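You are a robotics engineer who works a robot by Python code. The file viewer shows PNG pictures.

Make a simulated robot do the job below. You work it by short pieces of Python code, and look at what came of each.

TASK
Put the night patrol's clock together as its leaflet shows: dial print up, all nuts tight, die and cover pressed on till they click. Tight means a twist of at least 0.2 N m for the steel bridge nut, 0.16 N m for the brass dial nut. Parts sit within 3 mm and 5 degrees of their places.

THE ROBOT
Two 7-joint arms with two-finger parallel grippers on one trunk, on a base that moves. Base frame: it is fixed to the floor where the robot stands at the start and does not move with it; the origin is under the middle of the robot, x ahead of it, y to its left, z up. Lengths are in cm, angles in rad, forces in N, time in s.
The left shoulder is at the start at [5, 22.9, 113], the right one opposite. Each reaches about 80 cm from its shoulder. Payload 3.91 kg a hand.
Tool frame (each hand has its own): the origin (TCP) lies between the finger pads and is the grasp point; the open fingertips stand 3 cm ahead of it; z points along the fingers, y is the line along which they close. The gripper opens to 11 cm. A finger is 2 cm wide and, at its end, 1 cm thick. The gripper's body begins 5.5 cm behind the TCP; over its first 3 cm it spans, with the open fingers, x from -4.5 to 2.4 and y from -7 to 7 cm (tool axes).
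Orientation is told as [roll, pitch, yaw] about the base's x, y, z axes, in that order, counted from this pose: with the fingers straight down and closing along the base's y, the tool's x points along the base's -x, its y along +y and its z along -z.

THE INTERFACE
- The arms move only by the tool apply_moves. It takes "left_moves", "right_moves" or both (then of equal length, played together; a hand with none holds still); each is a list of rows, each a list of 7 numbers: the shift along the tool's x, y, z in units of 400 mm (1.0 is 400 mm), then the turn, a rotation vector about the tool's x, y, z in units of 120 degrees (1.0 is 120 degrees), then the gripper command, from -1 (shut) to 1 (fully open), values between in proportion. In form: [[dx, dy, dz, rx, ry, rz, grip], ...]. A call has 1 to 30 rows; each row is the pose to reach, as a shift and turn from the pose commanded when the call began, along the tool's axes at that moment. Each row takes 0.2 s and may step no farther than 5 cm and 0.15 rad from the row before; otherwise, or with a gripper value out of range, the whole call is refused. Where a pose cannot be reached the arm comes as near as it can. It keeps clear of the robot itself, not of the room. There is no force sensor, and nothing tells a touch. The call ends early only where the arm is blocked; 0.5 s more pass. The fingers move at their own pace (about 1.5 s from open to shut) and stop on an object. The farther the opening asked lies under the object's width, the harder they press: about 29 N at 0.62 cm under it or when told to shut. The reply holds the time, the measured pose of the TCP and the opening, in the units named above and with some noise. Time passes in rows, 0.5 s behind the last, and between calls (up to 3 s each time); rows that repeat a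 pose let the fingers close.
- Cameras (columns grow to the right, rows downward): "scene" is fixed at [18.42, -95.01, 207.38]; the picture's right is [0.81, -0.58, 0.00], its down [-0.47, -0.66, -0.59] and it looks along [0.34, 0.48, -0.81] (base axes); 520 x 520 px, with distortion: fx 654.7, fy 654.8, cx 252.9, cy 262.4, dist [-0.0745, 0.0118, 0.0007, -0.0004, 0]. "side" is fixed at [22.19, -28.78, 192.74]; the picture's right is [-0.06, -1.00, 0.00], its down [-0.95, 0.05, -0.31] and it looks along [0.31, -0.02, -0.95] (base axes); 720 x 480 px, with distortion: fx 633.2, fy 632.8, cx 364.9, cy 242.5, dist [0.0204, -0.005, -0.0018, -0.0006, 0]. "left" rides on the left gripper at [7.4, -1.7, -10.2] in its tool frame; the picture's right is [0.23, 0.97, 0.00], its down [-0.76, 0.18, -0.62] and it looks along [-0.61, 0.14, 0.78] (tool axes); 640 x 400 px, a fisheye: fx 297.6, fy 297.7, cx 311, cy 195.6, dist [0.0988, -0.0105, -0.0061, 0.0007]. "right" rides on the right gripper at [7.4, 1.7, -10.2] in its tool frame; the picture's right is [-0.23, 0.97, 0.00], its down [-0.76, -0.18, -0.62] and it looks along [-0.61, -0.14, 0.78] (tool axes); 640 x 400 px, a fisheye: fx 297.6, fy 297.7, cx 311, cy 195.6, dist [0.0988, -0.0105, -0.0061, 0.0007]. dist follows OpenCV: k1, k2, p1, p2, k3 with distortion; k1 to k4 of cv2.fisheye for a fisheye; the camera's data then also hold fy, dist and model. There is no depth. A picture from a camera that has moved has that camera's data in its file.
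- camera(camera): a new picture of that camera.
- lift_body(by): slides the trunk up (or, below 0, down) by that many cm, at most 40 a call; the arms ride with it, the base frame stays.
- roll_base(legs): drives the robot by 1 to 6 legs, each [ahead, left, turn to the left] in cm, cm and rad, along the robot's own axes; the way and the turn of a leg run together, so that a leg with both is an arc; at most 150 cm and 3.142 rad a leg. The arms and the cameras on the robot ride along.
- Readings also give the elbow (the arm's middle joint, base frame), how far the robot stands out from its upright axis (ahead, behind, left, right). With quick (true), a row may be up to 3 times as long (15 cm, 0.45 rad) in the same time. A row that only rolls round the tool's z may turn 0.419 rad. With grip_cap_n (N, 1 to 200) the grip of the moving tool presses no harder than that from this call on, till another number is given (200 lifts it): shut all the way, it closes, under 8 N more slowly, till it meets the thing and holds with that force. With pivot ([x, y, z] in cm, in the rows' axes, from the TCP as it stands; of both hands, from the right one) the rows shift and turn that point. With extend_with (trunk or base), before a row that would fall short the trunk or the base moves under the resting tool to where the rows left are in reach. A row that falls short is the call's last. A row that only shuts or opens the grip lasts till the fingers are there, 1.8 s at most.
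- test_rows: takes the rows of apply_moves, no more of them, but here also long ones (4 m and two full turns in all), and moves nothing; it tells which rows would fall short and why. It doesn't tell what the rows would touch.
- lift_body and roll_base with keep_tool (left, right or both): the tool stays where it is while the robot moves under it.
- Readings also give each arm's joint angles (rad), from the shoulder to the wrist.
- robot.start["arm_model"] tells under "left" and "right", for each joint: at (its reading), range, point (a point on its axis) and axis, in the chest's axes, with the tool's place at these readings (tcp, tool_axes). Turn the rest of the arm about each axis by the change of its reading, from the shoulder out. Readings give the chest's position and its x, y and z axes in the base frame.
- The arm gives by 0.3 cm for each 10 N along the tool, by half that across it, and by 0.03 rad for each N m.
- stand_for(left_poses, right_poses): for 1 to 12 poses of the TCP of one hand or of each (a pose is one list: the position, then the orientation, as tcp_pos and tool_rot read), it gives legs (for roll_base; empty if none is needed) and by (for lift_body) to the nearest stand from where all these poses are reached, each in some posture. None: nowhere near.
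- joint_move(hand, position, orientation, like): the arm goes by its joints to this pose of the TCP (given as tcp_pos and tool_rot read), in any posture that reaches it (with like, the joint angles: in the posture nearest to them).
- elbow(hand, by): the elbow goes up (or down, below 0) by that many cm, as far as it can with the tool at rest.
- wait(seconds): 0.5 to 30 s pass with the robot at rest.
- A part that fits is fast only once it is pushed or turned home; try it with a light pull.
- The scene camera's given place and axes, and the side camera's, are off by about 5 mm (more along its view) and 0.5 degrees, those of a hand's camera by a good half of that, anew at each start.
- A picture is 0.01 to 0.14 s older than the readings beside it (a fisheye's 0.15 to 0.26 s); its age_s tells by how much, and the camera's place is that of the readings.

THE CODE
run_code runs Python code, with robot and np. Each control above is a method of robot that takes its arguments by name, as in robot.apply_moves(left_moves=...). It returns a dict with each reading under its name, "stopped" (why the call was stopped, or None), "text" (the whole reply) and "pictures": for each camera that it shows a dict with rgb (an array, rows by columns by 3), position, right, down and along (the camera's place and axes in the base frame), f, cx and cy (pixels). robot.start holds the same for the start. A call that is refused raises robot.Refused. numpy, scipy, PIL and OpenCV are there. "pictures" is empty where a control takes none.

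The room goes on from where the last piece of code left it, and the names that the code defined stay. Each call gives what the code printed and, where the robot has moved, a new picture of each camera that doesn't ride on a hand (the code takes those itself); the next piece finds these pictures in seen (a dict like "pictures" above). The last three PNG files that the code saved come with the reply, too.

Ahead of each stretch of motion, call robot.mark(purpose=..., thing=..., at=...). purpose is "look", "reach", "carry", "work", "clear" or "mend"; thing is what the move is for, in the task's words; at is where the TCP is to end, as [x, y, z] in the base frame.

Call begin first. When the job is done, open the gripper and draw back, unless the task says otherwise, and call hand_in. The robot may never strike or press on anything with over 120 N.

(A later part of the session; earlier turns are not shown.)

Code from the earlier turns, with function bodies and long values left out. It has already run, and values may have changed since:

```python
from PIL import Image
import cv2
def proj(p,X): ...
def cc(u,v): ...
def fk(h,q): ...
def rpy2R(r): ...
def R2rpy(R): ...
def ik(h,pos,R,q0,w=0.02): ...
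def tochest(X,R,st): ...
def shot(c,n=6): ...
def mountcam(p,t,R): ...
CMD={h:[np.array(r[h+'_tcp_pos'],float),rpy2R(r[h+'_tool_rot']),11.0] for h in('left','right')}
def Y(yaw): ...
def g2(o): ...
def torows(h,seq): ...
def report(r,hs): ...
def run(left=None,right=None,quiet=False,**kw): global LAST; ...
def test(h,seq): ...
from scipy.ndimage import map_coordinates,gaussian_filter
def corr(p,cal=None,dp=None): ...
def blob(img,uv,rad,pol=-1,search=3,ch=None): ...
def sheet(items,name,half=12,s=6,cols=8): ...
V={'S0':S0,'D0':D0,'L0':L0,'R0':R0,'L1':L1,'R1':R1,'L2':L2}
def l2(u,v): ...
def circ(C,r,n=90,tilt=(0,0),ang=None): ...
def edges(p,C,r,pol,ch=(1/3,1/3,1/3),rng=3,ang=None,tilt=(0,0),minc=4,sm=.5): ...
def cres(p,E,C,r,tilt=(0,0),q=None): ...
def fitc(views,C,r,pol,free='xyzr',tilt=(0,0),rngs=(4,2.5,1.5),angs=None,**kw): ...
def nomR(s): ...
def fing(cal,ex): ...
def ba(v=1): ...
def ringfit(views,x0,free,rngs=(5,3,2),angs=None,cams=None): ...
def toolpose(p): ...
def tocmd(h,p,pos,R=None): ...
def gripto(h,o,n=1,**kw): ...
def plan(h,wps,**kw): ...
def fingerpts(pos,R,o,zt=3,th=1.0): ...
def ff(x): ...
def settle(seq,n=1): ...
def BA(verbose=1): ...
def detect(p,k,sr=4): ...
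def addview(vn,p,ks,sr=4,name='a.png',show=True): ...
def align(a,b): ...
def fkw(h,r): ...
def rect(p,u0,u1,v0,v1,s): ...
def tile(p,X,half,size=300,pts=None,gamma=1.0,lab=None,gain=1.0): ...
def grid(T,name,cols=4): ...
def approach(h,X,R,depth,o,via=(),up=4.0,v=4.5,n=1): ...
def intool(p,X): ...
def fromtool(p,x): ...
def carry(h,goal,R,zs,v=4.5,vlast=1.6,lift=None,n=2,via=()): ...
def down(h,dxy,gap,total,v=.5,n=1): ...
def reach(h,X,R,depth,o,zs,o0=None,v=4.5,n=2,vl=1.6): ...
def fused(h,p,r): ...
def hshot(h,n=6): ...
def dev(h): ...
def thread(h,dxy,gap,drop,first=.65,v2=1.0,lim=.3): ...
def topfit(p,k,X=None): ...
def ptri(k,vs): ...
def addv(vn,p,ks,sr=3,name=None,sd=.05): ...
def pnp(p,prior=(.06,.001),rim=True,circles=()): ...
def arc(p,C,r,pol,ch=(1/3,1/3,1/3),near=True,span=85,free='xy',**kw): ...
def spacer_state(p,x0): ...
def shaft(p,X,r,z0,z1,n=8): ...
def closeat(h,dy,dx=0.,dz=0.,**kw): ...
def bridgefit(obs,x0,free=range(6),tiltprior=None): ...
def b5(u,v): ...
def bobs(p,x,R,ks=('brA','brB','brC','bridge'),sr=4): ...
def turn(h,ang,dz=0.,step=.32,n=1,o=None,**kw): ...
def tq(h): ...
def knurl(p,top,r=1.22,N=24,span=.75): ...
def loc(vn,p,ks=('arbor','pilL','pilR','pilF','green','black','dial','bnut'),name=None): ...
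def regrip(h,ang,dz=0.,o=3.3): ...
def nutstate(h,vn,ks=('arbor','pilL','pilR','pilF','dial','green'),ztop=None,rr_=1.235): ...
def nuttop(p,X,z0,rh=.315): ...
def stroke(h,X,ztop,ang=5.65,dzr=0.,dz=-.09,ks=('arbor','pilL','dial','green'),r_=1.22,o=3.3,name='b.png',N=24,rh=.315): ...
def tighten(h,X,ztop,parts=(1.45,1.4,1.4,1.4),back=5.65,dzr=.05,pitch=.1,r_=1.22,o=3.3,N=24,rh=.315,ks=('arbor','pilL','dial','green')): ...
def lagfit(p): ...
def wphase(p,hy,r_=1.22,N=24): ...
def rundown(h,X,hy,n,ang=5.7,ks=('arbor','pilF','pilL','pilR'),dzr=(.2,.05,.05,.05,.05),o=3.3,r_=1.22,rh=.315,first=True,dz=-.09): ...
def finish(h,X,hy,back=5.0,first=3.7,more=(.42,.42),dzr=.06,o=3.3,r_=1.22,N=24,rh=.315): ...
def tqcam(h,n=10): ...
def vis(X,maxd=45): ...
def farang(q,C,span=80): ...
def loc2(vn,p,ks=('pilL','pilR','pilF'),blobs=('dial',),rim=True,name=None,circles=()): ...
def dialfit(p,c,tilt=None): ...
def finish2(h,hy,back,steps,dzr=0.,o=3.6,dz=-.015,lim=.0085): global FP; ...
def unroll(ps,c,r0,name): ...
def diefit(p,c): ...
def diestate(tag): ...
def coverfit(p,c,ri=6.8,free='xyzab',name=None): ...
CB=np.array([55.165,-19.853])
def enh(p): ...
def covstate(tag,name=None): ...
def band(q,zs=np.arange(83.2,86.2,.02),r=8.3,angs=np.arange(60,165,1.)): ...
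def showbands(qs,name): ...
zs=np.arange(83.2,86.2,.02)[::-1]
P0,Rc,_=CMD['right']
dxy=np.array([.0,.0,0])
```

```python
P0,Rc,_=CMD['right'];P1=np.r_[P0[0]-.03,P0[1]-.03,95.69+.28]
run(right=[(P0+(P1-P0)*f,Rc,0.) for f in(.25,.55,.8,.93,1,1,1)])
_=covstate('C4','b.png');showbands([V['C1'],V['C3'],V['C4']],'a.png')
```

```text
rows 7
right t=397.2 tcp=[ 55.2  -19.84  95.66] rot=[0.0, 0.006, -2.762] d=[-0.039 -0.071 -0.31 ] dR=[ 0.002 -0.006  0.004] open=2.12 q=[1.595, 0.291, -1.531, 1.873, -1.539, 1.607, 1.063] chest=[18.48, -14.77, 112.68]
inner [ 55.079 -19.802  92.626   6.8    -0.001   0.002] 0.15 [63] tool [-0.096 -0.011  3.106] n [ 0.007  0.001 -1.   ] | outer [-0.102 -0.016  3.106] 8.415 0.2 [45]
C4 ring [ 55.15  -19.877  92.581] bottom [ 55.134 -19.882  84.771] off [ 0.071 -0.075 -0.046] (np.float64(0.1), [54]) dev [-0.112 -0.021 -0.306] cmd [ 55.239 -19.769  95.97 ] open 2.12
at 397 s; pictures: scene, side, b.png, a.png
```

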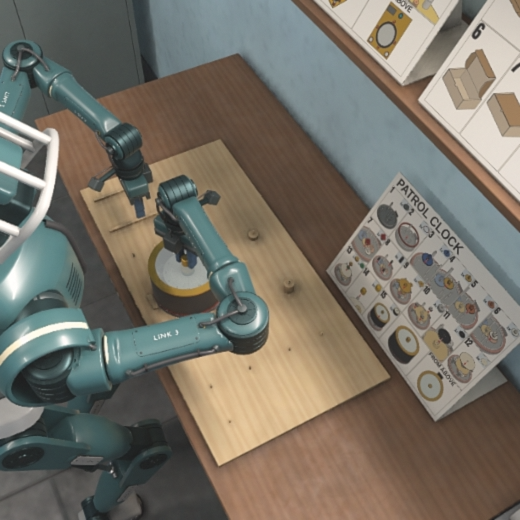

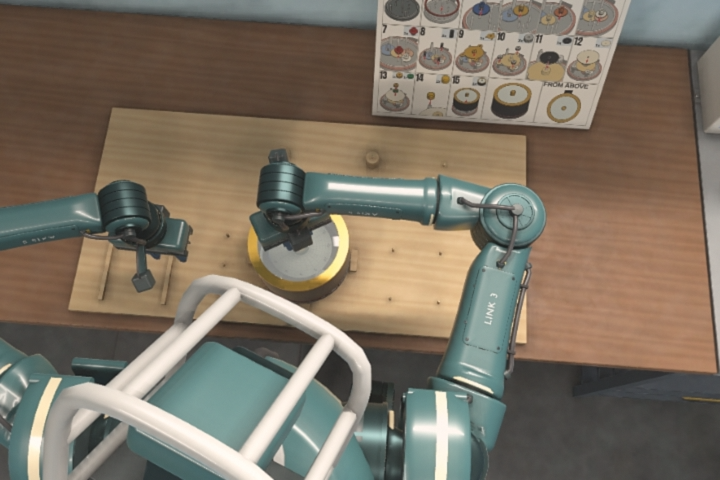

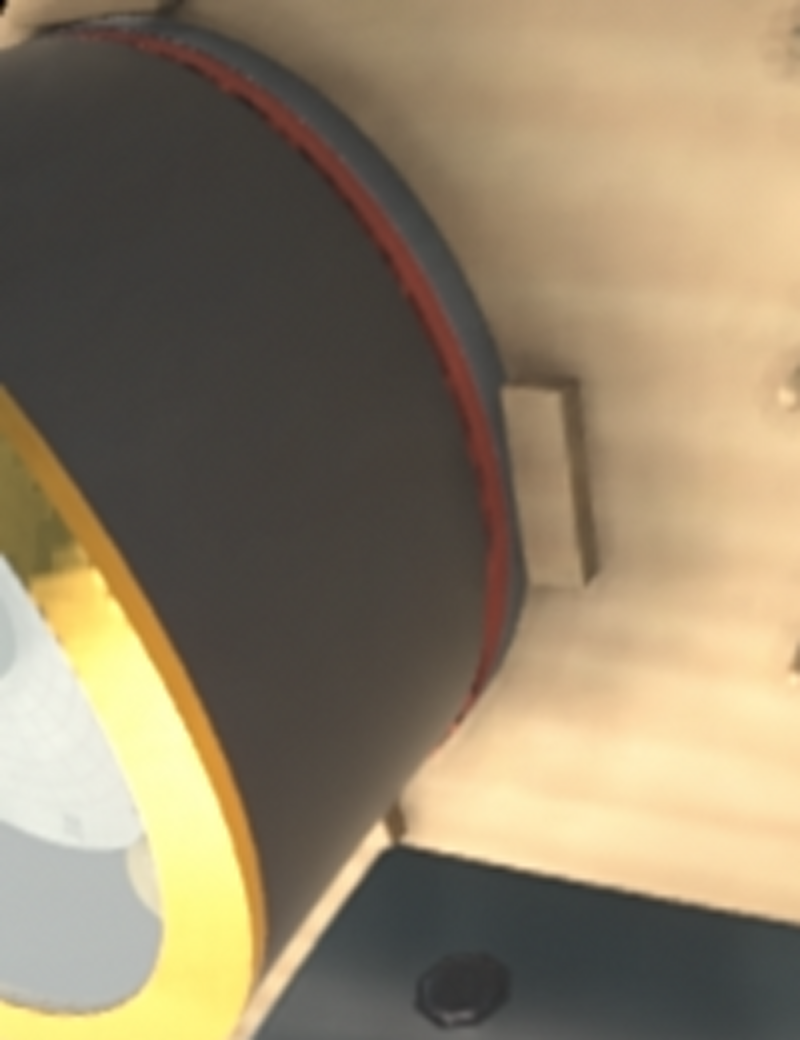

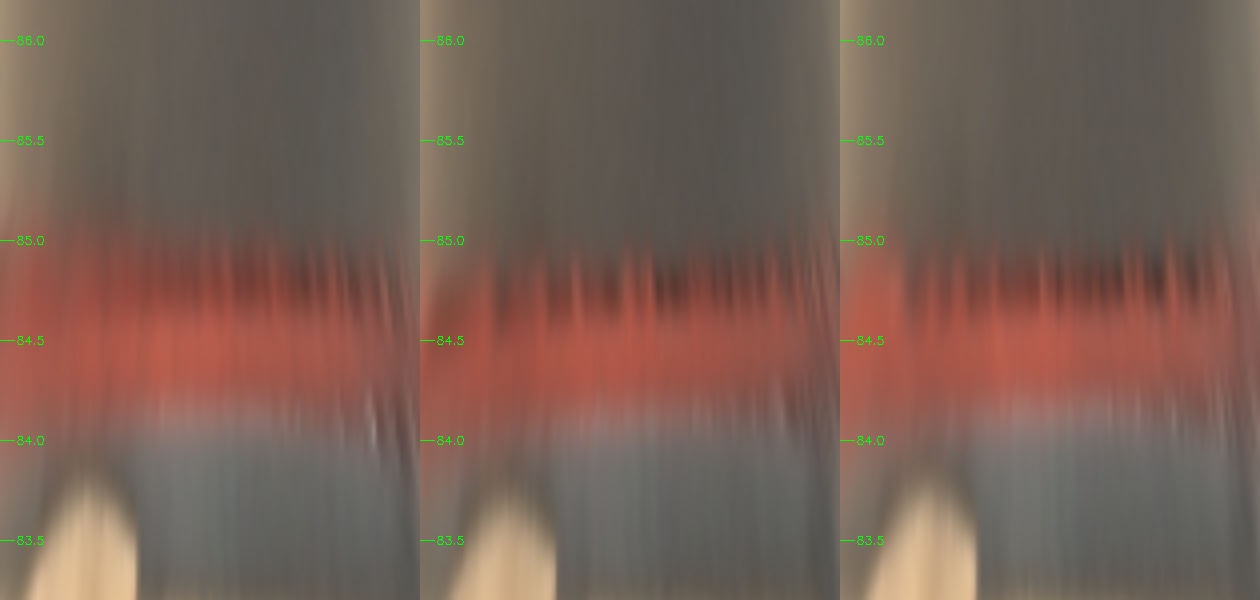

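```python
ks=['L37','L35','R42','R43','L44','R46','L53','L54','L40','L47']
views=[V[k] for k in ks]
def vis_ang(q,C,r,near,span):
    a=farang(q,C,span)+(180 if near else 0);uv=proj(corr(q),circ(C,r,ang=a));return a[(uv[:,1]<205+.1*abs(uv[:,0]-320))]
# outer top edge of the gasket: silhouette where the camera is over the case, top/side boundary in the two side views
C=np.r_[CB,84.6]
for sel in (['R46','L53','L54'],):
    vs=[V[k] for k in sel]
    print('top/side',fitc(vs,C,8.3,-1,free='xyzr',ch=(1,0,0),rngs=(2,1.5),minc=4,angs=[vis_ang(q,C,8.3,True,50) for q in vs])[:3])
vs=[V[k] for k in ('L37','R42','R43','L44','L40','L35')]
for z in (84.45,84.6,84.75):
    print(z,'from above',fitc(vs,np.r_[CB,z],8.35,-1,free='xyr',ch=(1,-1,0),rngs=(3,2,1.5),minc=8,angs=[vis_ang(q,C,8.3,True,120) for q in vs])[:3],
      'side',fitc([V['R46'],V['L53']],np.r_[CB,z],8.3+(z-84.6)*.75,-1,free='r',ch=(1,0,0),rngs=(2,1.5),minc=4,angs=[vis_ang(q,C,8.3,True,50) for q in [V['R46'],V['L53']]])[:2])
print('free',fitc(vs,np.r_[CB,84.6],8.35,-1,free='xyzr',ch=(1,-1,0),rngs=(3,2,1.5),minc=8,angs=[vis_ang(q,C,8.3,True,120) for q in vs])[:3])
s=shot('side');s2=shot('scene')
grid([tile(s,np.r_[CB,87],12,600),tile(s2,np.r_[CB,87],12,600)],'a.png',2)
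```

```text
top/side (array([ 55.193, -19.792,  84.753,   8.372,   0.   ,   0.   ]), np.float64(0.09), [26, 26, 26])
84.45 from above (array([ 55.222, -19.738,  84.45 ,   8.447,   0.   ,   0.   ]), np.float64(0.29), [35, 35, 35, 38, 24, 13]) side (array([ 55.165, -19.853,  84.45 ,   8.189,   0.   ,   0.   ]), np.float64(0.6))
84.6 from above (array([ 55.209, -19.781,  84.6  ,   8.385,   0.   ,   0.   ]), np.float64(0.3), [35, 37, 36, 38, 24, 40]) side (array([ 55.165, -19.853,  84.6  ,   8.297,   0.   ,   0.   ]), np.float64(0.5))
84.75 from above (array([ 55.206, -19.778,  84.75 ,   8.35 ,   0.   ,   0.   ]), np.float64(0.2), [36, 37, 36, 38, 24, 41]) side (array([ 55.165, -19.853,  84.75 ,   8.393,   0.   ,   0.   ]), np.float64(0.35))
free (array([ 55.207, -19.78 ,  84.716,   8.357,   0.   ,   0.   ]), np.float64(0.2), [35, 37, 36, 38, 24, 41])
at 397 s; pictures: a.png
```

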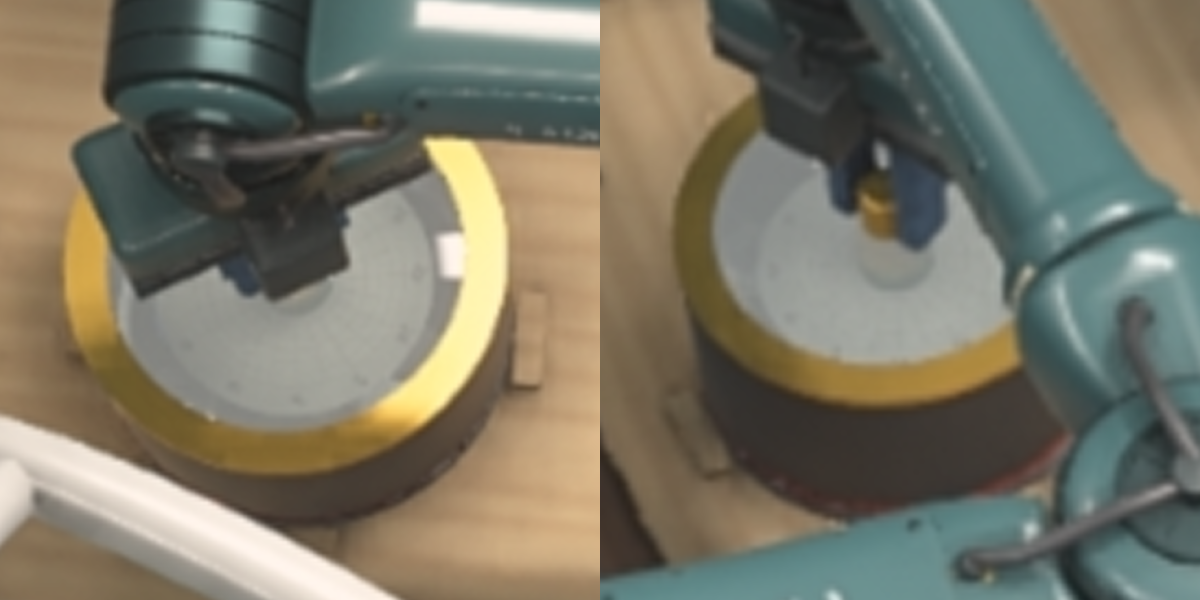

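```python
robot.mark(purpose='clear',thing='cover',at=[52,-44,106])
P0,Rc,_=CMD['right'];Pn=np.r_[P0[:2],95.66]
run(right=[(Pn,Rc,0.),(Pn,Rc,5.0)],quiet=True)
seq=settle(plan('right',[(np.r_[Pn[:2],102.],None,None,2.8),(np.array([52,-44,106.]),None,None,4.2)],blend=2.5),1)
test('right',seq);run(right=seq)
s=shot('side');s2=shot('scene');pl=hshot('left');pr=hshot('right')
grid([tile(s,np.r_[CB,87],12,500),tile(s2,np.r_[CB,87],12,500),tile(pr,np.r_[CB,88],13,500)],'a.png',3)
pl['dp']=V['L54']['dp'].copy();showbands([V['C4'],pl],'b.png')
```

```text
test 12 every row is in reach
rows 12
right t=400.8 tcp=[ 51.84 -43.95 106.16] rot=[0.0, 0.006, -2.762] d=[-0.16  0.05  0.16] dR=[ 0.002 -0.006  0.004] open=5.01 q=[1.712, 1.042, -1.307, 2.084, -1.314, 1.862, 0.571] chest=[18.49, -14.7, 112.98]
at 401 s; pictures: scene, side, a.png, b.png
```

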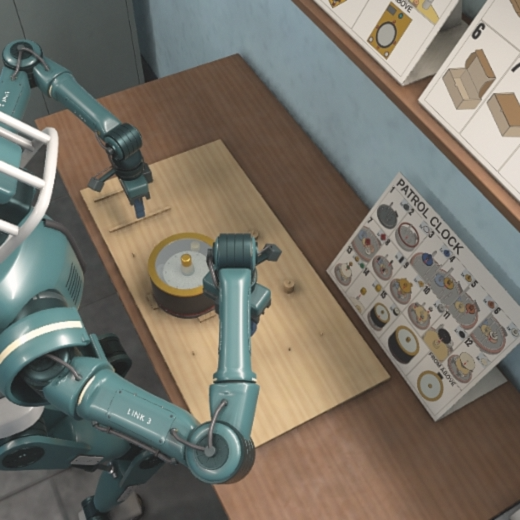

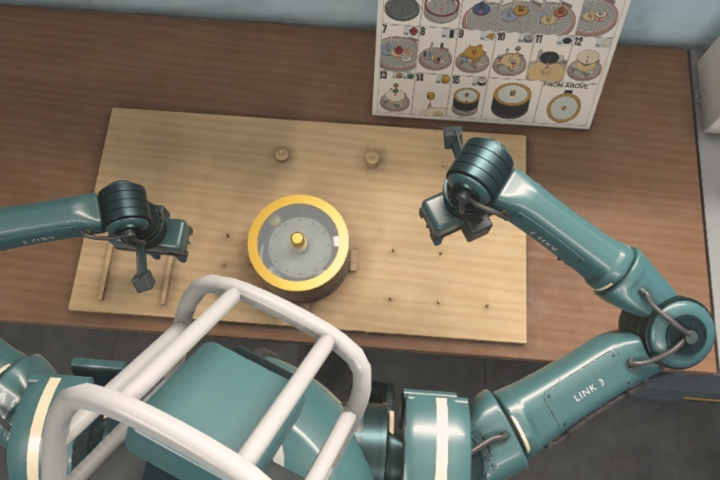

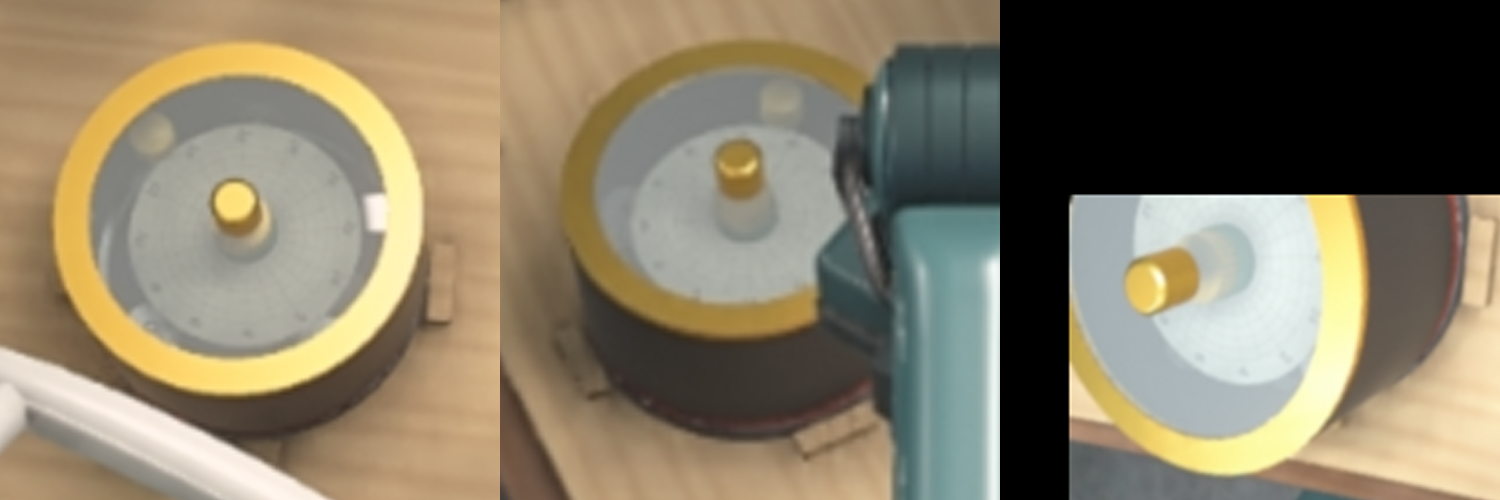

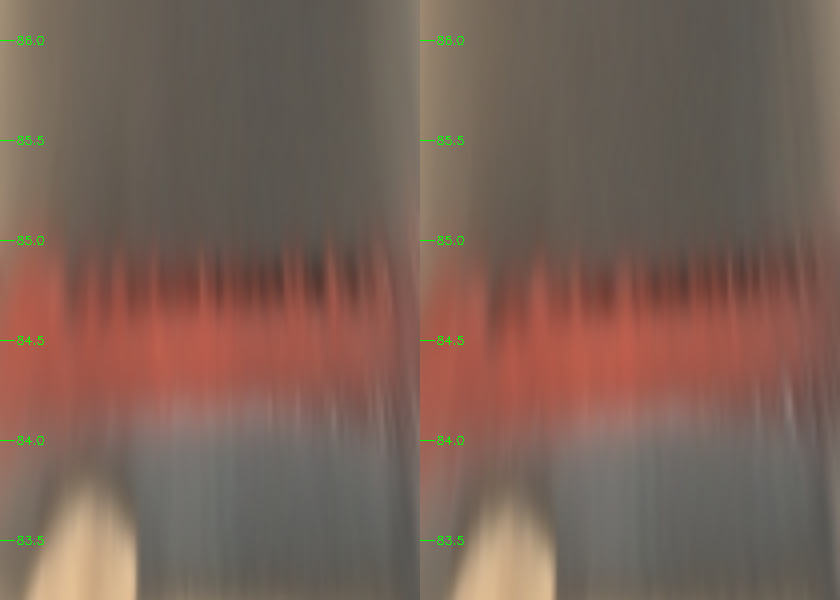

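Request:
hand_in()

```text
Handed in.
```

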